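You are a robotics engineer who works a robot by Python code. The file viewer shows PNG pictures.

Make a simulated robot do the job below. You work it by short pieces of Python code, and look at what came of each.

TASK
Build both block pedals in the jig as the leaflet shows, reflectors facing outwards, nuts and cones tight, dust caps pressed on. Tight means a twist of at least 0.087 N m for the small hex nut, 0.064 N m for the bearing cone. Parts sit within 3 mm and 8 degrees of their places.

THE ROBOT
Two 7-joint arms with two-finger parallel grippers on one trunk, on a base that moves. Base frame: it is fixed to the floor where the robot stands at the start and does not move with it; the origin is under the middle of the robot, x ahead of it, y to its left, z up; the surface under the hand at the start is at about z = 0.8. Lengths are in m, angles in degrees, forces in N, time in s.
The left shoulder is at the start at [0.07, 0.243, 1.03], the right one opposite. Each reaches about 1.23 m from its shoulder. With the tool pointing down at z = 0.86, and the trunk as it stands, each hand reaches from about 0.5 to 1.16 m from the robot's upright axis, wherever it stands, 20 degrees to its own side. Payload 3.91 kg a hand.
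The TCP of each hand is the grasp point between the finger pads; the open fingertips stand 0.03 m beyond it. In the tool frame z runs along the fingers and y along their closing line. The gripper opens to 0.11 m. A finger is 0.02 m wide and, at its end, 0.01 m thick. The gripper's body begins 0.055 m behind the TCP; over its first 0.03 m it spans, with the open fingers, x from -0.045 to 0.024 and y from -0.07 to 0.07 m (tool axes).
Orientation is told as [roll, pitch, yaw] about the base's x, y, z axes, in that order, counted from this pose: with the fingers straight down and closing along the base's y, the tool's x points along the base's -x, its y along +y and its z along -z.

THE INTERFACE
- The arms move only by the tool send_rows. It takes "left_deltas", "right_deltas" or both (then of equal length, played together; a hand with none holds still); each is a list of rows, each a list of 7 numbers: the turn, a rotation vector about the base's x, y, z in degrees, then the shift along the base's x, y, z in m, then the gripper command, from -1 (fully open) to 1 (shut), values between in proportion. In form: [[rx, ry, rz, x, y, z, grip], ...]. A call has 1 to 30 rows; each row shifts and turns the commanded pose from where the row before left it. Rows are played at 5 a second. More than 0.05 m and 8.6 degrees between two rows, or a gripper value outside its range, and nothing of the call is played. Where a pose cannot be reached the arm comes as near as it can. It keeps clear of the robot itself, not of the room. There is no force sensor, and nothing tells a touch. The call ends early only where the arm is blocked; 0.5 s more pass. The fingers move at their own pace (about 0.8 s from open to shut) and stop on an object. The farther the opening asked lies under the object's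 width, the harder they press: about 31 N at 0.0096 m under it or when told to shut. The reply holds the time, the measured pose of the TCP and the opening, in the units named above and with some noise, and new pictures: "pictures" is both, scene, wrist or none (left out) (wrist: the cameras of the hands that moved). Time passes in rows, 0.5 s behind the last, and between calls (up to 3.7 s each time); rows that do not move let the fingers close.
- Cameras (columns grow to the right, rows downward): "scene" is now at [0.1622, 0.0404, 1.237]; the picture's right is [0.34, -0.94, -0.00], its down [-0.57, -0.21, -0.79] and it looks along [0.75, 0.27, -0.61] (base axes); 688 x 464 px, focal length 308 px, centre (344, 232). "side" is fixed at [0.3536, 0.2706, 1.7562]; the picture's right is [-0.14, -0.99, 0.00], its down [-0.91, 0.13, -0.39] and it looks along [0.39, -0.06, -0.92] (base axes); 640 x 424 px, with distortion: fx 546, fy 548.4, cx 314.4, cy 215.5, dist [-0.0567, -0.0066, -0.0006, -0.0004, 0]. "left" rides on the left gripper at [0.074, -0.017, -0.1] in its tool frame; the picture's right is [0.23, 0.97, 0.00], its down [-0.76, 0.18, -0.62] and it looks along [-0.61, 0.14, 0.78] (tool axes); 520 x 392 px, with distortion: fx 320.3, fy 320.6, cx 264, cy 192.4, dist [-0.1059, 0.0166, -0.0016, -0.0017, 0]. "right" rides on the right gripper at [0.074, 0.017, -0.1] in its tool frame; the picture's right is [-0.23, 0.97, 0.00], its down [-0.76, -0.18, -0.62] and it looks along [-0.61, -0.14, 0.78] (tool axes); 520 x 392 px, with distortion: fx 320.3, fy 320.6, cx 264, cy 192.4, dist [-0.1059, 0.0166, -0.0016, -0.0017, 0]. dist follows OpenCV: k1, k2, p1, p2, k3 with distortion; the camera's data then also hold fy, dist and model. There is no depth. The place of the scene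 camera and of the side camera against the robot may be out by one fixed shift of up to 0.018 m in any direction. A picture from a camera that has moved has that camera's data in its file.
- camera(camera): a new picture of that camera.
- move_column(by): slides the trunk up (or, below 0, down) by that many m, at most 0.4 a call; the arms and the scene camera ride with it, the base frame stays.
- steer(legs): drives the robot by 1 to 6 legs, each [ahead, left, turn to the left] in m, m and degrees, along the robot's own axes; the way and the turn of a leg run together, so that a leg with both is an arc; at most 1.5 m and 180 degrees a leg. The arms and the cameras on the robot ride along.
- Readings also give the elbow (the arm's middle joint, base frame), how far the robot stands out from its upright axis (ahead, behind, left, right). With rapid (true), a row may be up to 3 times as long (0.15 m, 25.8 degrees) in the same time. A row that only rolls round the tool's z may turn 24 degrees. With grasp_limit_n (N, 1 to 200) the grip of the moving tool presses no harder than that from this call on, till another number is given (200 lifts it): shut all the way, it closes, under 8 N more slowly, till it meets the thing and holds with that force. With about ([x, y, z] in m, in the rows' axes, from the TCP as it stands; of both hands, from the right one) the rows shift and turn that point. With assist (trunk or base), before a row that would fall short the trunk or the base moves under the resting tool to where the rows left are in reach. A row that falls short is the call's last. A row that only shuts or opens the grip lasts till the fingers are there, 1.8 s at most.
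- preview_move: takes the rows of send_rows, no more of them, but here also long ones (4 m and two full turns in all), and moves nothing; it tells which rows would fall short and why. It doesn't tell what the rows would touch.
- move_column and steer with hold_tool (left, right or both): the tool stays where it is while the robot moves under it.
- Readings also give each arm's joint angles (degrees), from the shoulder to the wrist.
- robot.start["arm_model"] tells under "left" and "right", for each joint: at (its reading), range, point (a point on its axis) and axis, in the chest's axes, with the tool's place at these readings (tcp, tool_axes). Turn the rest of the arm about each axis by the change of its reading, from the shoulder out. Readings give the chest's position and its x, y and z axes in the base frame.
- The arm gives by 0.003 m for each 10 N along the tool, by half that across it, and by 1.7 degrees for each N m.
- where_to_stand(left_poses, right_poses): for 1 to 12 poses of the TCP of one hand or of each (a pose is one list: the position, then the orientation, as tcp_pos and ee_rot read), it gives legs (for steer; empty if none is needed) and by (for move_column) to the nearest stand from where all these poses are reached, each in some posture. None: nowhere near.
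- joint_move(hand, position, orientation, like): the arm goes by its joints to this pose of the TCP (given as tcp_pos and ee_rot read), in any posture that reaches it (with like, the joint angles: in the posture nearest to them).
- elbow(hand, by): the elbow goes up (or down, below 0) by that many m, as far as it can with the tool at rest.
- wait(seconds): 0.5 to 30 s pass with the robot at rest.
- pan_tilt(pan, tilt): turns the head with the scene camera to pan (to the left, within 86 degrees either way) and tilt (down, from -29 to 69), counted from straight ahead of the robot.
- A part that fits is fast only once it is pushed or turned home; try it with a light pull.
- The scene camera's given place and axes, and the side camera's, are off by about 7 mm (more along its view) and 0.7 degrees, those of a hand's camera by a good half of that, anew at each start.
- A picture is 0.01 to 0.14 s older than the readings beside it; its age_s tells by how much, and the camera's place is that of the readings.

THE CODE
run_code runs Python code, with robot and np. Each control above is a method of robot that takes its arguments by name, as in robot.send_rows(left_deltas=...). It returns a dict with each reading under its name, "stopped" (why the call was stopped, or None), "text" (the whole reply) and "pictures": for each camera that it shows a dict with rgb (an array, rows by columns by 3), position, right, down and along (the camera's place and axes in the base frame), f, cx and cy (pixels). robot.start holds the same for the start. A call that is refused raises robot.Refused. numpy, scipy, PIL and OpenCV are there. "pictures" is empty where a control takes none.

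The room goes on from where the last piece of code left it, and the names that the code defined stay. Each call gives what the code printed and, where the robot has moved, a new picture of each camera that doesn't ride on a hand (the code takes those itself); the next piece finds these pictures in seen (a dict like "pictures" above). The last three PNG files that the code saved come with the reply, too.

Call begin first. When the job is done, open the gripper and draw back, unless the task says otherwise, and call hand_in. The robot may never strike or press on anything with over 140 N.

Request:
begin()

```text
The code runs in /workdir/runs/start0.
time: 0.0
left_tcp_pos: [0.6866, 0.5398, 1.1057]
left_ee_rot: [0.0, 0.2, 0.1]
left_opening: 0.11
left_joint angles: [101.3, 70.7, -73.7, 99.9, 98.7, -115.4, 31.7]
left_elbow: [0.2775, 0.7412, 1.083]
right_tcp_pos: [0.6363, -0.0816, 1.1323]
right_ee_rot: [-0.2, -0.1, -0.1]
right_opening: 0.1099
right_joint angles: [99.1, 35.3, -66.2, 111.3, -71.7, 113.6, -98.7]
right_elbow: [0.5226, -0.5266, 1.1198]
trunk travel left (down, up): [-0.475, 0.465]
robot x, y, heading: [-0.0008, 0.0001, 0.1]
stands out: [0.753, 0.27, 0.829, 0.615]
chest position: [0.0091, 0.0038, 1.0296]
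chest axes: [[1.0, 0.0, -0.0088], [0.0, 1.0, -0.0026], [0.0088, 0.0026, 1.0]]
head pan, tilt: [20.2, 36.9]
at 0 s; pictures: scene, side
```

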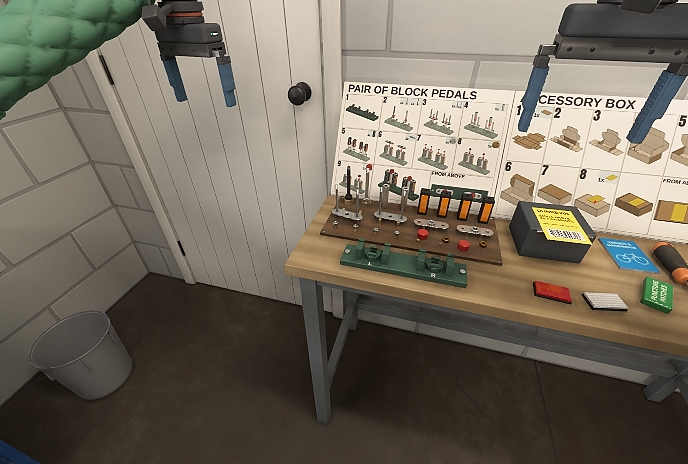

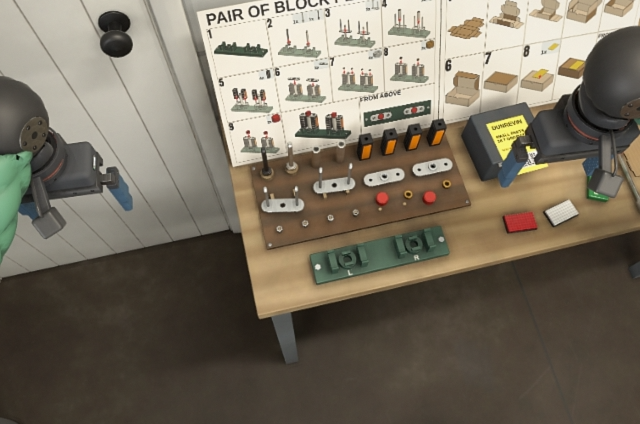

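```python
import json, cv2, os
from PIL import Image
print(robot.start.keys())
for k,v in robot.start.items():
    if k not in ('pictures',): print(k, v)
for k,v in robot.start['pictures'].items():
    print(k, {kk:(vv if kk!='rgb' else vv.shape) for kk,vv in v.items()})
r=robot.camera(camera='left')
print(r['text'])
def save(img,name,s=1,crop=None):
    if crop is not None:
        img=img[crop[1]:crop[3],crop[0]:crop[2]]
    if s!=1: img=cv2.resize(img,None,fx=s,fy=s,interpolation=cv2.INTER_CUBIC)
    Image.fromarray(img).save(name)
save(r['pictures']['left']['rgb'],'l.png',2)
print({kk:(vv if kk!='rgb' else vv.shape) for kk,vv in r['pictures']['left'].items()})
r=robot.camera(camera='right')
save(r['pictures']['right']['rgb'],'r.png',2)
save(robot.start['pictures']['side']['rgb'],'s.png',4,(190,0,490,310))
```

```text
dict_keys(['stopped', 'text', 'time', 'left_tcp_pos', 'left_ee_rot', 'left_opening', 'left_joint angles', 'left_elbow', 'right_tcp_pos', 'right_ee_rot', 'right_opening', 'right_joint angles', 'right_elbow', 'trunk travel left (down, up)', 'robot x, y, heading', 'stands out', 'chest position', 'chest axes', 'head pan, tilt', 'pictures', 'arm_model'])
stopped None
text time: 0.0
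left_tcp_pos: [0.6866, 0.5398, 1.1057]
left_ee_rot: [0.0, 0.2, 0.1]
left_opening: 0.11
left_joint angles: [101.3, 70.7, -73.7, 99.9, 98.7, -115.4, 31.7]
left_elbow: [0.2775, 0.7412, 1.083]
right_tcp_pos: [0.6363, -0.0816, 1.1323]
right_ee_rot: [-0.2, -0.1, -0.1]
right_opening: 0.1099
right_joint angles: [99.1, 35.3, -66.2, 111.3, -71.7, 113.6, -98.7]
right_elbow: [0.5226, -0.5266, 1.1198]
trunk travel left (down, up): [-0.475, 0.465]
robot x, y, heading: [-0.0008, 0.0001, 0.1]
stands out: [0.753, 0.27, 0.829, 0.615]
chest position: [0.0091, 0.0038, 1.0296]
chest axes: [[1.0, 0.0, -0.0088], [0.0, 1.0, -0.0026], [0.0088, 0.0026, 1.0]]
head pan, tilt: [20.2, 36.9]
time 0.0
left_tcp_pos [0.6866, 0.5398, 1.1057]
left_ee_rot [0.0, 0.2, 0.1]
left_opening 0.11
left_joint angles [101.3, 70.7, -73.7, 99.9, 98.7, -115.4, 31.7]
left_elbow [0.2775, 0.7412, 1.083]
right_tcp_pos [0.6363, -0.0816, 1.1323]
right_ee_rot [-0.2, -0.1, -0.1]
right_opening 0.1099
right_joint angles [99.1, 35.3, -66.2, 111.3, -71.7, 113.6, -98.7]
right_elbow [0.5226, -0.5266, 1.1198]
trunk travel left (down, up) [-0.475, 0.465]
robot x, y, heading [-0.0008, 0.0001, 0.1]
stands out [0.753, 0.27, 0.829, 0.615]
chest position [0.0091, 0.0038, 1.0296]
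chest axes [[1.0, 0.0, -0.0088], [0.0, 1.0, -0.0026], [0.0088, 0.0026, 1.0]]
head pan, tilt [20.2, 36.9]
arm_model {'left': {'at': [101.27, 70.67, -73.68, 99.86, 98.66, -115.45, 31.65], 'range': [[-66.0, 170.0], [-23.0, 147.0], [-147.0, 147.0], [2.0, 144.0], [-164.0, 164.0], [-115.0, 115.0], [-172.0, 172.0]], 'point': [[0.0609, 0.1532, 0.0017], [0.0609, 0.2398, 0.0019], [0.1135, 0.3929, 0.0133], [0.267, 0.7382, 0.0568], [0.4057, 0.6947, 0.1326], [0.6642, 0.5331, 0.282], [0.6651, 0.5334, 0.227]], 'axis': [[0.0, -1.0, -0.0026], [-0.204, -0.0025, 0.979], [-0.3241, -0.9434, -0.07], [0.4553, -0.0907, -0.8857], [-0.7615, 0.4758, -0.4402], [-0.5246, -0.8512, -0.0126], [-0.0166, -0.0046, 0.9999]], 'slides': [False, False, False, False, False, False, False], 'tcp': [0.6674, 0.534, 0.092], 'tool_axes': [[-0.9999, 0.0, -0.0166], [-0.0001, 1.0, 0.0046], [0.0166, 0.0046, -0.9999]]}, 'right': {'at': [99.06, 35.28, -66.24, 111.25, -71.74, 113.55, -98.67], 'range': [[-66.0, 170.0], [-23.0, 147.0], [-147.0, 147.0], [2.0, 144.0], [-164.0, 164.0], [-115.0, 115.0], [-172.0, 172.0]], 'point': [[0.0609, -0.1585, 0.0009], [0.0609, -0.2452, 0.0006], [0.1916, -0.3389, 0.0224], [0.5132, -0.53, 0.0912], [0.5682, -0.3954, 0.1672], [0.6128, -0.0883, 0.3047], [0.6137, -0.0881, 0.2498]], 'axis': [[0.0, -1.0, -0.0026], [0.1661, 0.0026, -0.9861], [0.8051, -0.5778, 0.1341], [-0.3814, -0.3312, 0.863], [0.1315, 0.9047, 0.4053], [-0.9884, 0.1509, -0.0159], [0.0167, 0.0038, -0.9999]], 'slides': [False, False, False, False, False, False, False], 'tcp': [0.616, -0.0876, 0.1148], 'tool_axes': [[-0.9999, 0.0001, -0.0167], [0.0, 1.0, 0.0038], [0.0167, 0.0038, -0.9999]]}}
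scene {'position': array([0.1622, 0.0404, 1.237 ]), 'right': array([ 3.445e-01, -9.388e-01, -6.000e-04]), 'down': array([-0.5702, -0.2087, -0.7945]), 'along': array([ 0.7458,  0.274 , -0.6072]), 'f': 308.5, 'cx': 344.0, 'cy': 232.0, 'age_s': 0.023, 'rgb': (464, 688, 3)}
right {'position': array([ 0.5642, -0.0626,  1.2327]), 'right': array([ 0.2258,  0.9741, -0.0022]), 'down': array([ 0.7626, -0.1754,  0.6226]), 'along': array([ 0.6061, -0.1423, -0.7825]), 'f': 320.3, 'cx': 264.0, 'cy': 192.4, 'fy': 320.6, 'dist': array([-0.1059,  0.0166, -0.0016, -0.0017,  0.    ]), 'model': 'radial', 'age_s': 0.031, 'rgb': (392, 520, 3)}
left {'position': array([0.6133, 0.5232, 1.2064]), 'right': array([-2.255e-01,  9.742e-01, -2.000e-04]), 'down': array([0.7631, 0.1767, 0.6215]), 'along': array([ 0.6056,  0.1399, -0.7834]), 'f': 320.3, 'cx': 264.0, 'cy': 192.4, 'fy': 320.6, 'dist': array([-0.1059,  0.0166, -0.0016, -0.0017,  0.    ]), 'model': 'radial', 'age_s': 0.037, 'rgb': (392, 520, 3)}
side {'position': array([0.3536, 0.2706, 1.7562]), 'right': array([-0.1406, -0.9901,  0.    ]), 'down': array([-0.9101,  0.1293, -0.3937]), 'along': array([ 0.3897, -0.0554, -0.9193]), 'f': 546.0, 'cx': 314.4, 'cy': 215.5, 'fy': 548.4, 'dist': array([-0.0567, -0.0066, -0.0006, -0.0004,  0.    ]), 'model': 'radial', 'age_s': 0.121, 'rgb': (424, 640, 3)}
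taken
{'position': array([0.6133, 0.5232, 1.2064]), 'right': array([-2.255e-01,  9.742e-01, -2.000e-04]), 'down': array([0.7631, 0.1767, 0.6215]), 'along': array([ 0.6056,  0.1399, -0.7834]), 'f': 320.3, 'cx': 264.0, 'cy': 192.4, 'fy': 320.6, 'dist': array([-0.1059,  0.0166, -0.0016, -0.0017,  0.    ]), 'model': 'radial', 'age_s': 0.037, 'rgb': (392, 520, 3)}
at 0 s; pictures: l.png, r.png, s.png
```

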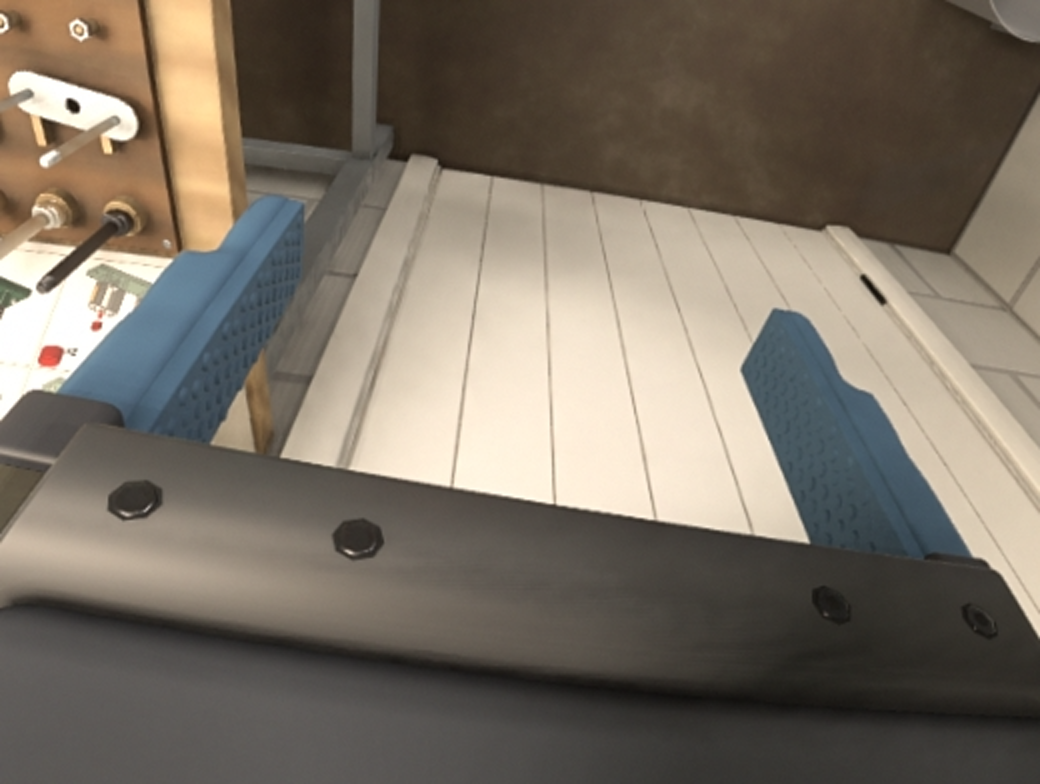

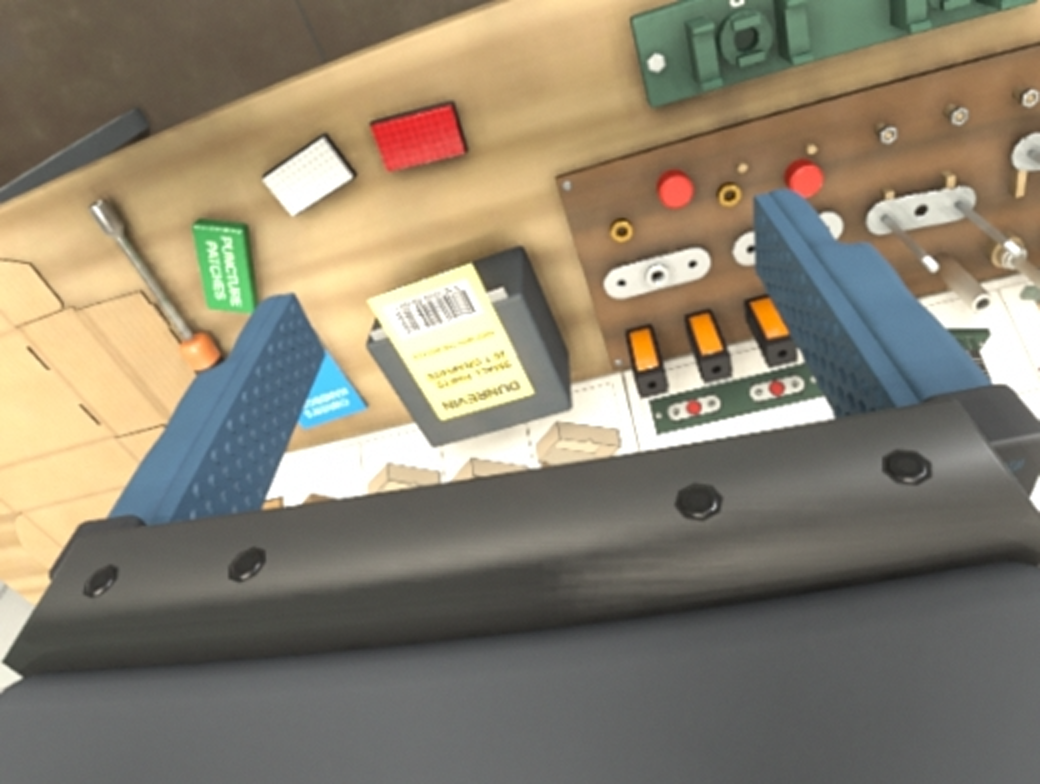

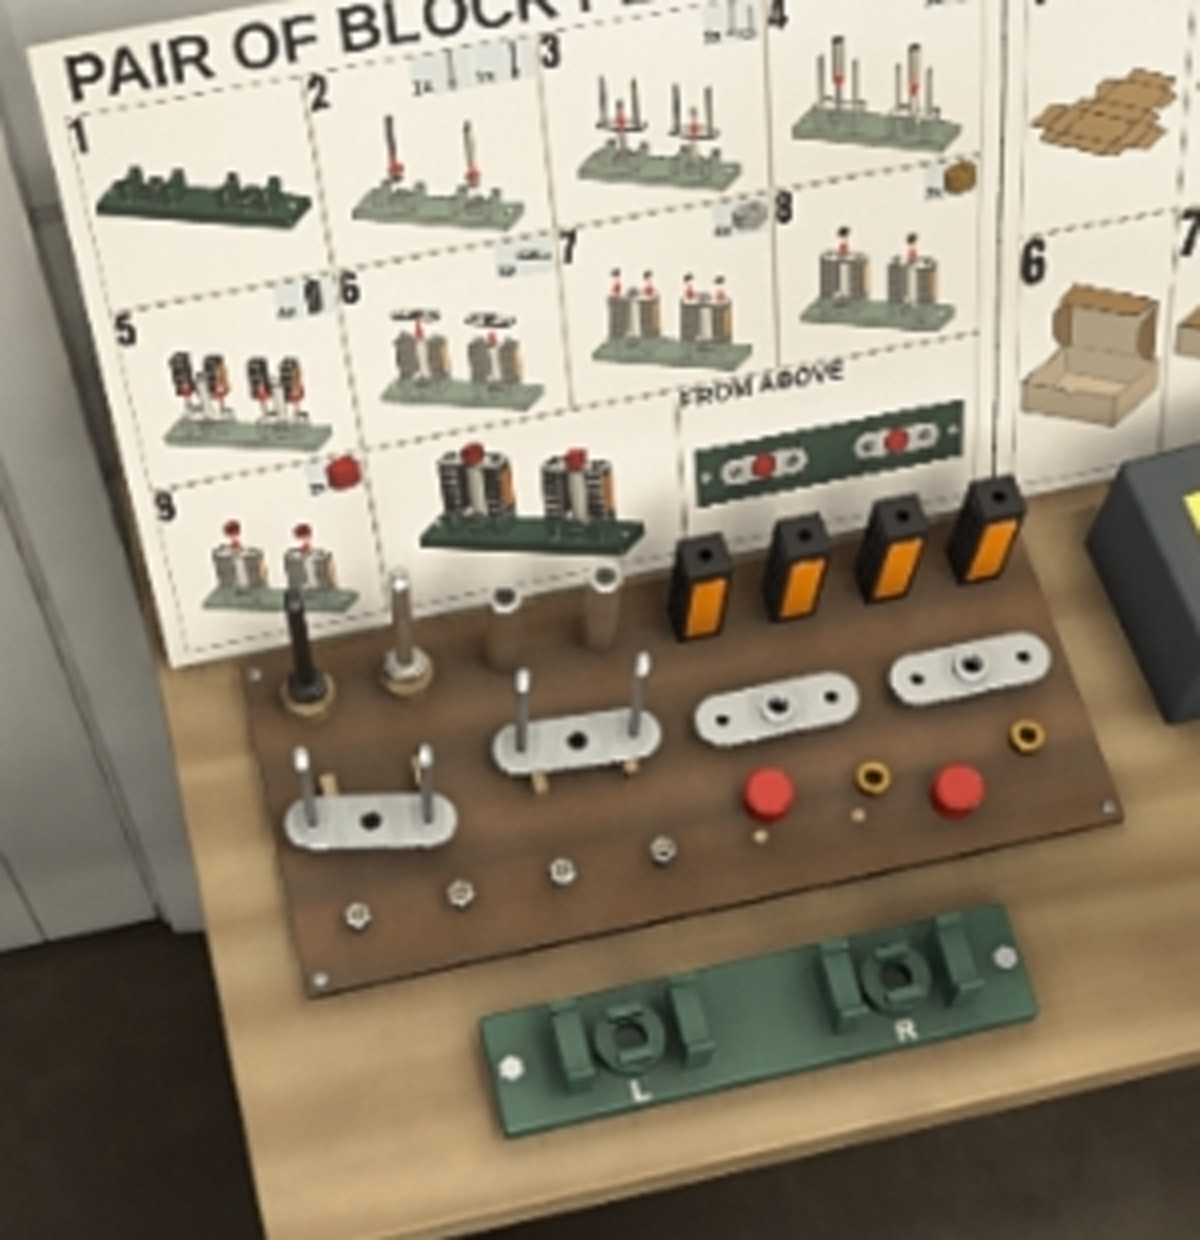

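```python
from scipy.spatial.transform import Rotation as Rot
R0=np.array([[-1,0,0],[0,1,0],[0,0,-1.]])
def rpy2R(rpy): return Rot.from_euler('xyz',rpy,degrees=True).as_matrix()@R0
def R2rpy(R): return Rot.from_matrix(R@R0.T).as_euler('xyz',degrees=True)
def Kd(c):
    K=np.array([[c['f'],0,c['cx']],[0,c.get('fy',c['f']),c['cy']],[0,0,1.]])
    return K,np.array(c.get('dist',np.zeros(5)),float)
def camR(c): return np.array([c['right'],c['down'],c['along']]).T
def ray(c,uv):
    K,d=Kd(c)
    p=cv2.undistortPointsIter(np.array([[uv]],float),K,d,None,None,(3,50,1e-9))[0,0]
    v=camR(c)@np.array([p[0],p[1],1.]); return np.array(c['position']),v/np.linalg.norm(v)
def onz(c,uv,z):
    o,v=ray(c,uv); return o+v*(z-o[2])/v[2]
def proj(c,P):
    P=np.atleast_2d(np.array(P,float)); K,d=Kd(c)
    Q=(P-np.array(c['position']))@camR(c)
    uv,_=cv2.projectPoints(Q,np.zeros(3),np.zeros(3),K,d); return uv[:,0,:]
def tri(obs):
    A=np.zeros((3,3));b=np.zeros(3)
    rs=[ray(c,uv) for c,uv in obs]
    for o,v in rs:
        M=np.eye(3)-np.outer(v,v);A+=M;b+=M@o
    P=np.linalg.solve(A,b)
    return P,[float(np.linalg.norm(np.cross(P-o,v))) for o,v in rs]
np.set_printoptions(precision=4,suppress=True,linewidth=160)
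sc=robot.start['pictures']['scene']; sd=robot.start['pictures']['side']; rc=robot.start['pictures']['right']
def S(x,y): return (190+x/4-.375,y/4-.375)
print('jig bolt R',tri([(sc,(462.5,271)),(sd,S(1005,957)),(rc,(328,31))]))
print('jig bolt L',tri([(sc,(347.5,251.5)),(sd,S(511,1067))]))
print('cap R',tri([(sc,(464,242.5)),(sd,S(958,787)),(rc,(338,95))]))
print('leaf BL',tri([(sc,(331,206)),(sd,S(170,665))]))
print('leaf TL',tri([(sc,(345,82)),(sd,S(28,45))]))
print('table corner',tri([(sc,(285,263)),(sd,(258,316))]))
print('board FR',tri([(sc,(502,263)),(sd,S(1122,820)),(rc,(278,88))]))
save(sc['rgb'],'s.png',5,(310,70,540,300))
```

```text
jig bolt R (array([ 0.6688, -0.0162,  0.7996]), [0.014911144861968968, 0.009381709489178325, 0.012936380322509612])
jig bolt L (array([0.6685, 0.2191, 0.7698]), [0.0012652557944527595, 0.0012652557944529033])
cap R (array([ 0.7555, -0.0128,  0.8047]), [0.01481691353711822, 0.009306490823379006, 0.012996128254748704])
leaf BL (array([0.9446, 0.3709, 0.6956]), [0.0018571811171424698, 0.0018571811171424627])
leaf TL (array([1.0631, 0.3713, 1.0416]), [0.0031835427069692476, 0.0031835427069690906])
table corner (array([0.5922, 0.3407, 0.7616]), [0.0013088676443522842, 0.0013088676443521738])
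board FR (array([ 0.7347, -0.0942,  0.7862]), [0.015610303459528341, 0.00955902426753256, 0.01376831003856314])
at 0 s; pictures: s.png
```

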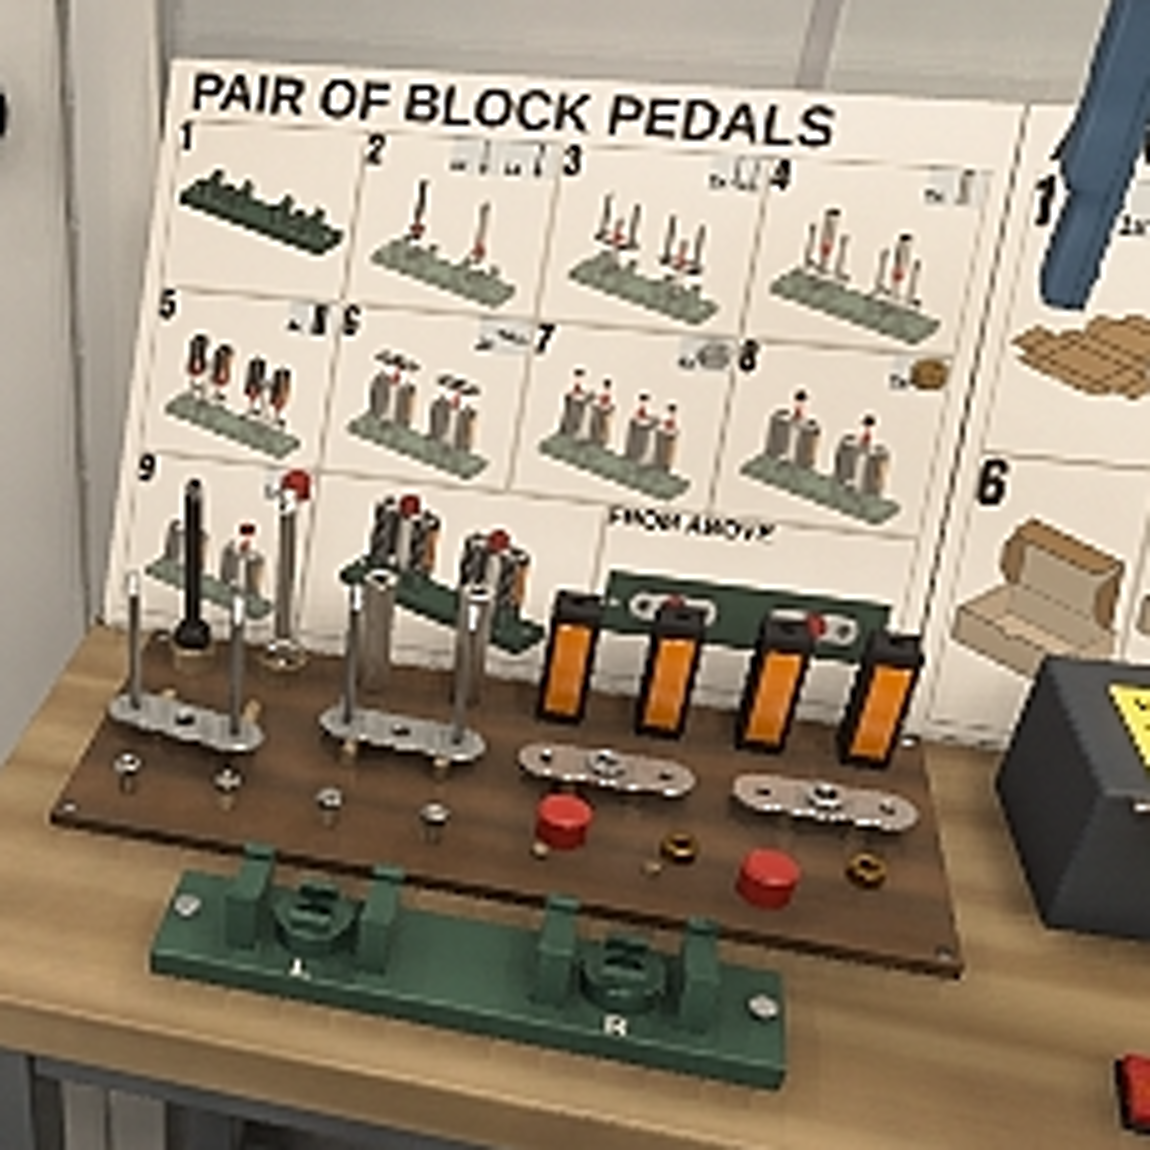

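```python
ST={'last':robot.start}
CMD={h:[np.array(robot.start[h+'_tcp_pos']),rpy2R(robot.start[h+'_ee_rot'])] for h in('left','right')}
GRIP={'left':-1.,'right':-1.}
def g_of(w): return float(np.clip(1-2*w/0.11,-1,1))
def meas(h,r=None):
    r=r or ST['last']; return np.array(r[h+'_tcp_pos']),rpy2R(r[h+'_ee_rot'])
def rep(h,r=None):
    r=r or ST['last']
    p,R=meas(h,r)
    print(f"t={r['time']:.0f} {h} pos={p} rot={r[h+'_ee_rot']} open={r[h+'_opening']} err(mm)={np.round((p-CMD[h][0])*1000,1)} rerr={np.round(Rot.from_matrix(R@CMD[h][1].T).as_rotvec(degrees=True),1)} j={r[h+'_joint angles']} stop={r['stopped']}")
def play(h,rows,**kw):
    r=None
    for i in range(0,len(rows),30):
        ch=[[float(x) for x in row] for row in rows[i:i+30]]
        r=robot.send_rows(**{h+'_deltas':ch},**kw); ST['last']=r
        for row in ch:
            CMD[h][0]=CMD[h][0]+np.array(row[3:6]); CMD[h][1]=Rot.from_rotvec(row[:3],degrees=True).as_matrix()@CMD[h][1]; GRIP[h]=row[6]
        if r['stopped']:
            print('STOPPED',r['text']); p,R=meas(h,r); CMD[h]=[p,R]
            raise RuntimeError('stopped: '+str(r['stopped']))
    return r
def seg(p0,R0_,p1,R1,g,step=0.03,ast=6.,nmin=1):
    dp=np.array(p1)-p0; rv=Rot.from_matrix(R1@R0_.T).as_rotvec(degrees=True)
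    n=int(max(nmin,np.ceil(np.linalg.norm(dp)/step-1e-9),np.ceil(np.linalg.norm(rv)/ast-1e-9)))
    return [list(rv/n)+list(dp/n)+[g]]*n
def goto(h,p=None,rpy=None,R=None,w=None,step=0.03,ast=6.,hold=1,quiet=False,**kw):
    p=CMD[h][0] if p is None else np.array(p,float)
    if R is None: R=CMD[h][1] if rpy is None else rpy2R(rpy)
    g=GRIP[h] if w is None else g_of(w)
    rows=seg(CMD[h][0],CMD[h][1],p,R,g,step,ast)+[[0]*6+[g]]*hold
    r=play(h,rows,**kw)
    if not quiet: rep(h)
    return r
PICS=[]
def snap(cam):
    r=robot.camera(camera=cam); c=r['pictures'][cam]
    if cam in('left','right'):
        rr=r if cam+'_tcp_pos' in r else ST['last']
        c['tcp'],c['R']=meas(cam,rr); c['open']=rr[cam+'_opening']; c['cmd']=(CMD[cam][0].copy(),CMD[cam][1].copy())
    c['name']=cam; c['id']=len(PICS); PICS.append(c); return c
def show(c,name,s=2,crop=None,flip=True,marks=None):
    img=c['rgb']; x0,y0=(crop[0],crop[1]) if crop else (0,0)
    if crop: img=img[crop[1]:crop[3],crop[0]:crop[2]]
    img=cv2.resize(img,None,fx=s,fy=s,interpolation=cv2.INTER_CUBIC)
    if marks is not None:
        for u,v in marks:
            cv2.drawMarker(img,(int(round((u-x0+.5)*s-.5)),int(round((v-y0+.5)*s-.5))),(0,255,0),cv2.MARKER_CROSS,9,1)
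    if flip: img=img[::-1,::-1]
    Image.fromarray(np.ascontiguousarray(img)).save(name)
print(robot.camera(camera='right').keys())
print(robot.preview_move(right_deltas=[[0,-45,0,0.12,0.2,-0.05,-1]])['text'])
```

```text
dict_keys(['stopped', 'text', 'taken', 'pictures'])
every row is in reach
at 0 s; pictures: scene, side
```

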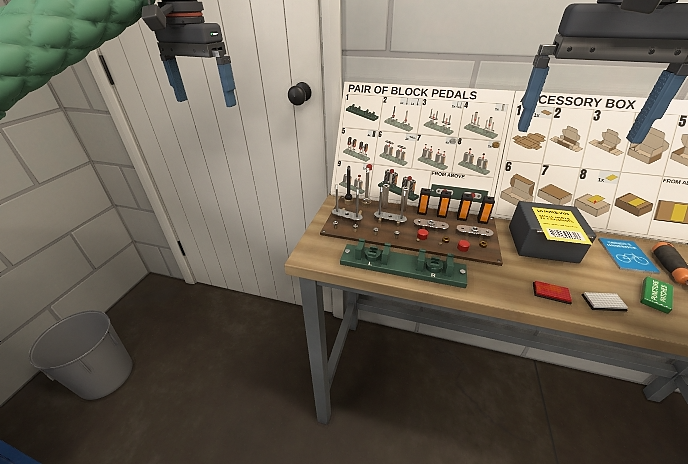

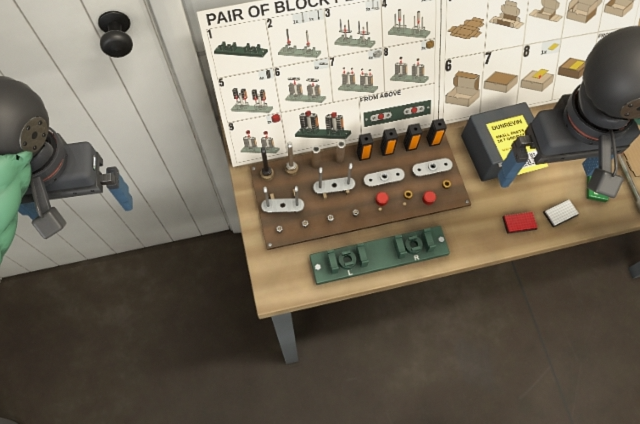

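```python
goto('right',[0.72,0.13,1.10],[0,-30,0])
c=snap('right'); show(c,'a.png',2.5)
print(c['position'],c['tcp'])
```

```text
t=3 right pos=[0.7203 0.1305 1.1012] rot=[0.1, -30.0, 0.0] open=0.1099 err(mm)=[0.3 0.5 1.2] rerr=[0.1 0.  0. ] j=[109.6, 17.5, -85.0, 104.1, -99.7, 93.8, -94.0] stop=None
[0.6062 0.1475 1.1525] [0.7203 0.1305 1.1012]
at 3 s; pictures: scene, side, a.png
```

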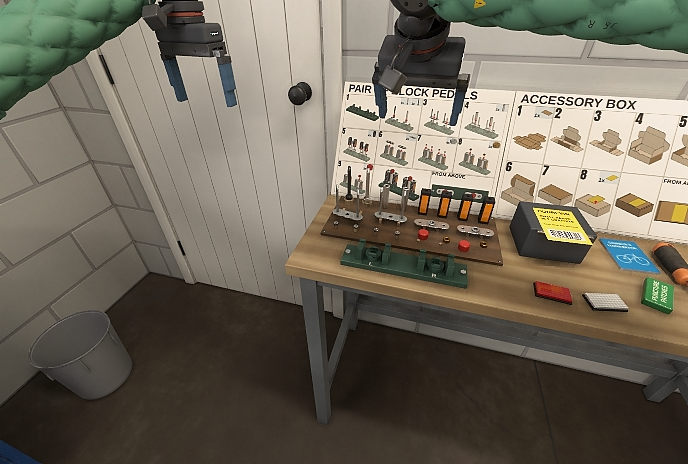

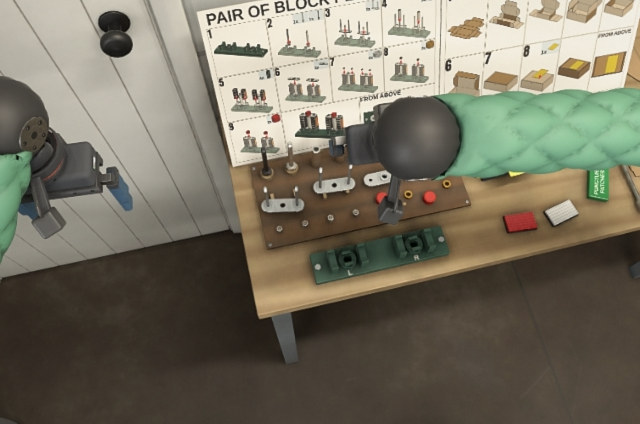

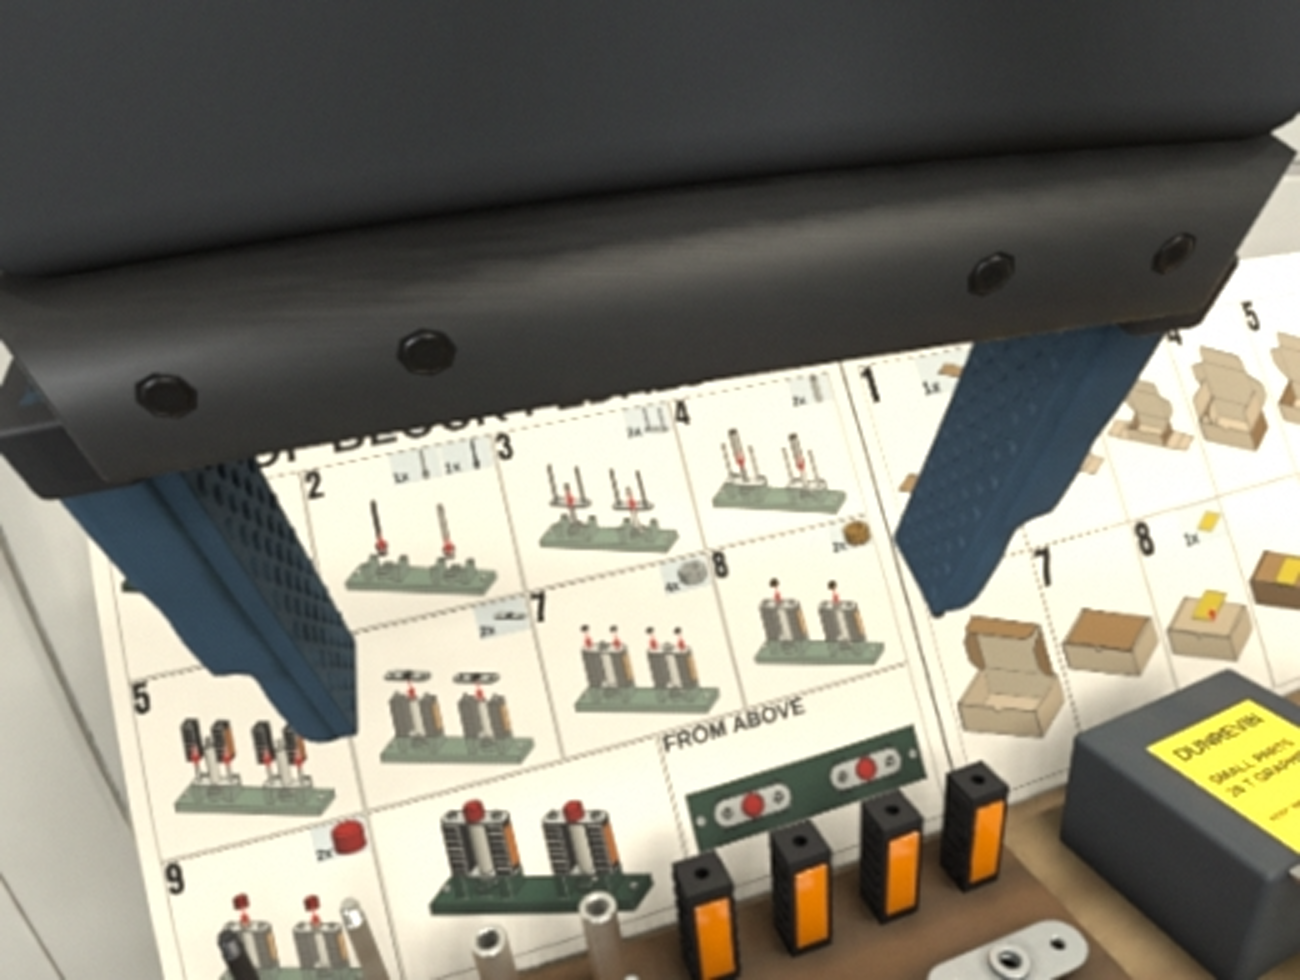

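```python
c0=c
goto('right',[0.76,0.24,1.06],[0,-30,0])
c1=snap('right'); show(c1,'a.png',2.5)
def F(x,y,s=2.5,crop=(0,0,520,392)):
    # pixel of flipped enlarged picture -> raw pixel
    return (crop[2]-0.5-(x+.5)/s, crop[3]-0.5-(y+.5)/s)
```

```text
t=5 right pos=[0.7583 0.2379 1.0617] rot=[0.1, -30.0, 0.0] open=0.1099 err(mm)=[-1.7 -2.1  1.7] rerr=[0.1 0.  0. ] j=[107.2, 6.0, -87.7, 91.6, -103.1, 91.0, -94.6] stop=None
at 5 s; pictures: scene, side, a.png
```

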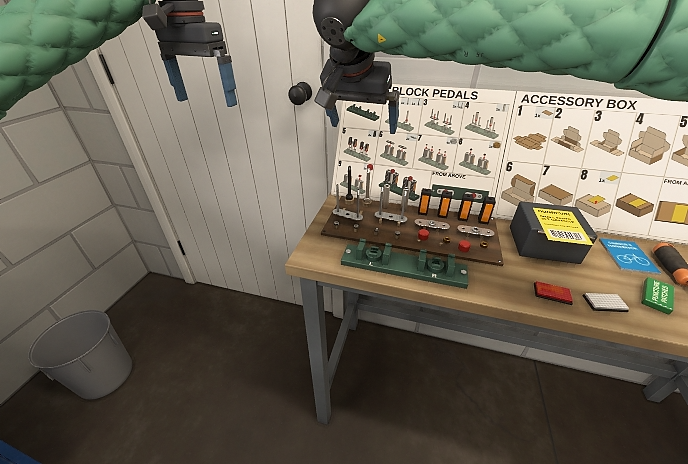

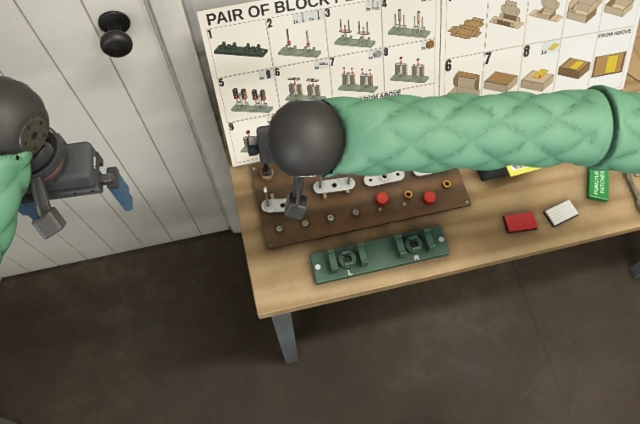

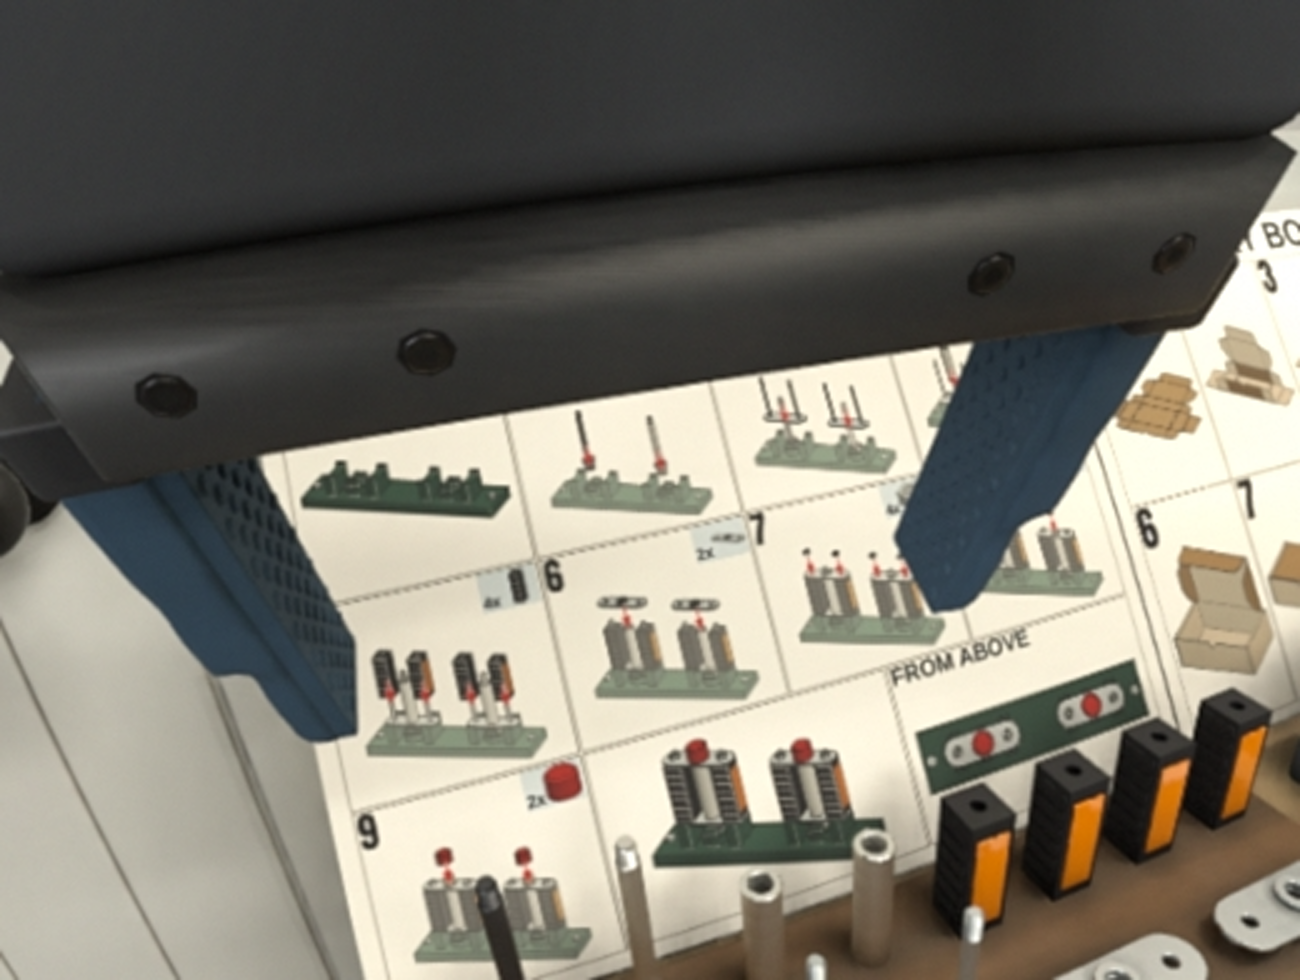

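```python
for nm,a,b in [('red2R',(449,547),(660,464)),('cap icon',(348,836),(562,780)),('above R',(866,768),(1091,706)),('above L',(753,804),(983,743)),('block1 hole',(702,873),(978,806)),('block4 hole',(978,779),(1236,705)),('spindleR',(350,908),(626,850)),('tube2',(598,904),(873,845))]:
    print(nm,tri([(c0,F(*a)),(c1,F(*b))]))
for i in range(6):
    ST['last']=robot.wait(seconds=0.5); rep('right')
print(ST['last']['text'])
```

```text
red2R (array([0.9978, 0.1901, 0.9842]), [0.00032337571325197114, 0.0003233757132518079])
cap icon (array([0.9234, 0.2623, 0.8757]), [0.00021321823762727844, 0.00021321823762732409])
above R (array([ 0.9304, -0.0104,  0.8352]), [3.2419837725987255e-05, 3.241983772587824e-05])
above L (array([0.9234, 0.0582, 0.8373]), [0.00016204515698206072, 0.000162045156982245])
block1 hole (array([0.8627, 0.101 , 0.8648]), [0.0002788835966229264, 0.00027888359662315144])
block4 hole (array([ 0.8767, -0.0443,  0.8624]), [0.0004455622642076832, 0.0004455622642075941])
spindleR (array([0.848 , 0.2443, 0.9052]), [0.0002515379823045078, 0.00025153798230444067])
tube2 (array([0.8596, 0.1488, 0.8642]), [0.0002800024797864446, 0.000280002479786422])
t=5 right pos=[0.7583 0.2377 1.0617] rot=[0.1, -30.0, 0.0] open=0.1099 err(mm)=[-1.7 -2.3  1.7] rerr=[0.1 0.  0. ] j=[107.2, 6.0, -87.7, 91.7, -103.1, 90.9, -94.6] stop=None
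t=6 right pos=[0.7584 0.2378 1.0617] rot=[0.1, -30.0, 0.0] open=0.1099 err(mm)=[-1.6 -2.2  1.7] rerr=[0.1 0.  0. ] j=[107.3, 6.0, -87.7, 91.7, -103.1, 90.9, -94.6] stop=None
t=6 right pos=[0.7584 0.2378 1.0617] rot=[0.1, -30.0, 0.0] open=0.1099 err(mm)=[-1.6 -2.2  1.7] rerr=[0.1 0.  0. ] j=[107.3, 6.0, -87.7, 91.7, -103.1, 90.9, -94.6] stop=None
t=7 right pos=[0.7584 0.2378 1.0616] rot=[0.1, -30.0, 0.0] open=0.1099 err(mm)=[-1.6 -2.2  1.6] rerr=[0.1 0.  0. ] j=[107.3, 6.0, -87.7, 91.7, -103.1, 90.9, -94.6] stop=None
t=7 right pos=[0.7584 0.2378 1.0617] rot=[0.1, -30.0, 0.0] open=0.1099 err(mm)=[-1.6 -2.2  1.7] rerr=[0.1 0.  0. ] j=[107.3, 6.0, -87.7, 91.7, -103.1, 90.9, -94.6] stop=None
t=8 right pos=[0.7584 0.2378 1.0617] rot=[0.1, -30.0, 0.0] open=0.1099 err(mm)=[-1.6 -2.2  1.7] rerr=[0.1 0.  0. ] j=[107.3, 6.0, -87.7, 91.7, -103.1, 90.9, -94.6] stop=None
time: 7.8
left_tcp_pos: [0.6865, 0.5399, 1.1057]
left_ee_rot: [-0.1, 0.2, 0.1]
left_opening: 0.11
left_joint angles: [101.3, 70.5, -73.6, 100.0, 98.7, -115.6, 32.0]
left_elbow: [0.2757, 0.7415, 1.0819]
right_tcp_pos: [0.7584, 0.2378, 1.0617]
right_ee_rot: [0.1, -30.0, 0.0]
right_opening: 0.1099
right_joint angles: [107.3, 6.0, -87.7, 91.7, -103.1, 90.9, -94.6]
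right_elbow: [0.5876, -0.261, 1.1934]
trunk travel left (down, up): [-0.475, 0.465]
robot x, y, heading: [-0.0008, 0.0001, 0.1]
stands out: [0.782, 0.27, 0.832, 0.327]
chest position: [0.0097, 0.0056, 1.0297]
chest axes: [[1.0, 0.0, -0.0093], [0.0, 1.0, -0.005], [0.0093, 0.005, 0.9999]]
head pan, tilt: [20.2, 36.9]
at 8 s; pictures: scene, side
```

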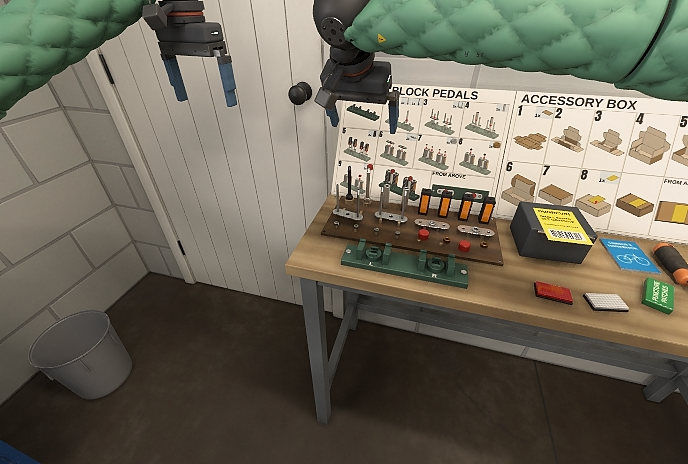

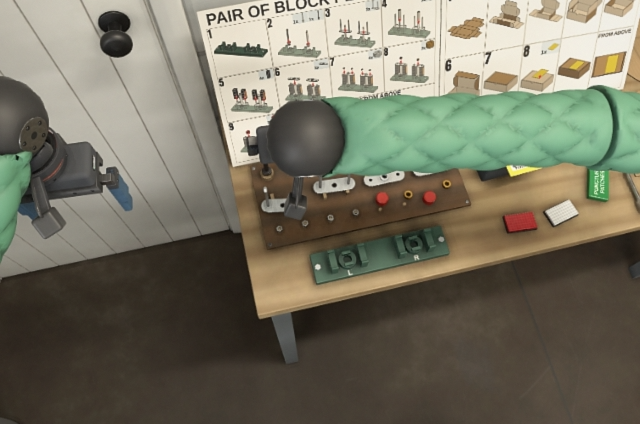

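```python
LV=[]
for p in [(0.91,0.20,1.04),(0.92,0.06,1.04),(0.89,0.04,0.985),(0.88,0.22,0.985),(0.86,0.13,0.965)]:
    goto('right',p,[0,-30,0]); LV.append(snap('right'))
goto('right',(0.76,0.13,1.02),[0,-30,0])
crop=(110,0,410,260)
def tile(cs,name,crop,s,cols=2,flip=True):
    ims=[cv2.resize(c['rgb'][crop[1]:crop[3],crop[0]:crop[2]],None,fx=s,fy=s,interpolation=cv2.INTER_CUBIC) for c in cs]
    if flip: ims=[i[::-1,::-1] for i in ims]
    while len(ims)%cols: ims.append(ims[0]*0)
    Image.fromarray(np.vstack([np.hstack(ims[i:i+cols]) for i in range(0,len(ims),cols)])).save(name)
tile(LV[:2],'a.png',crop,3); tile([LV[3],LV[2]],'b.png',crop,3); tile(LV[4:],'c.png',(60,0,460,230),3,cols=1)
```

```text
t=10 right pos=[0.9085 0.1979 1.0431] rot=[0.1, -30.0, 0.0] open=0.1099 err(mm)=[-1.5 -2.1  3.1] rerr=[0.1 0.  0. ] j=[104.2, 5.8, -90.0, 74.8, -105.1, 83.9, -110.1] stop=None
t=11 right pos=[0.9187 0.0581 1.0424] rot=[0.1, -30.0, 0.0] open=0.1099 err(mm)=[-1.3 -1.9  2.4] rerr=[0.1 0.  0. ] j=[104.1, 19.2, -90.1, 84.5, -104.9, 82.9, -113.6] stop=None
t=12 right pos=[0.8872 0.0381 0.9882] rot=[0.1, -30.0, 0.0] open=0.1099 err(mm)=[-2.8 -1.9  3.2] rerr=[0.1 0.  0. ] j=[101.7, 23.0, -91.8, 92.3, -107.8, 81.5, -109.0] stop=None
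t=14 right pos=[0.8792 0.2175 0.9877] rot=[0.1, -30.0, 0.0] open=0.1099 err(mm)=[-0.8 -2.5  2.7] rerr=[0.1 0.  0. ] j=[101.7, 5.5, -91.6, 79.5, -107.8, 83.1, -104.5] stop=None
t=16 right pos=[0.86   0.1288 0.9652] rot=[0.1, -30.0, 0.0] open=0.1099 err(mm)=[-0.  -1.2  0.2] rerr=[0.1 0.  0. ] j=[101.1, 15.3, -92.6, 90.9, -109.0, 82.5, -102.6] stop=None
t=17 right pos=[0.7583 0.1287 1.0227] rot=[0.1, -30.0, 0.0] open=0.1099 err(mm)=[-1.7 -1.3  2.7] rerr=[0.1 0.  0. ] j=[105.3, 17.6, -89.5, 102.9, -105.0, 88.9, -94.6] stop=None
at 17 s; pictures: scene, side, a.png, b.png, c.png
```

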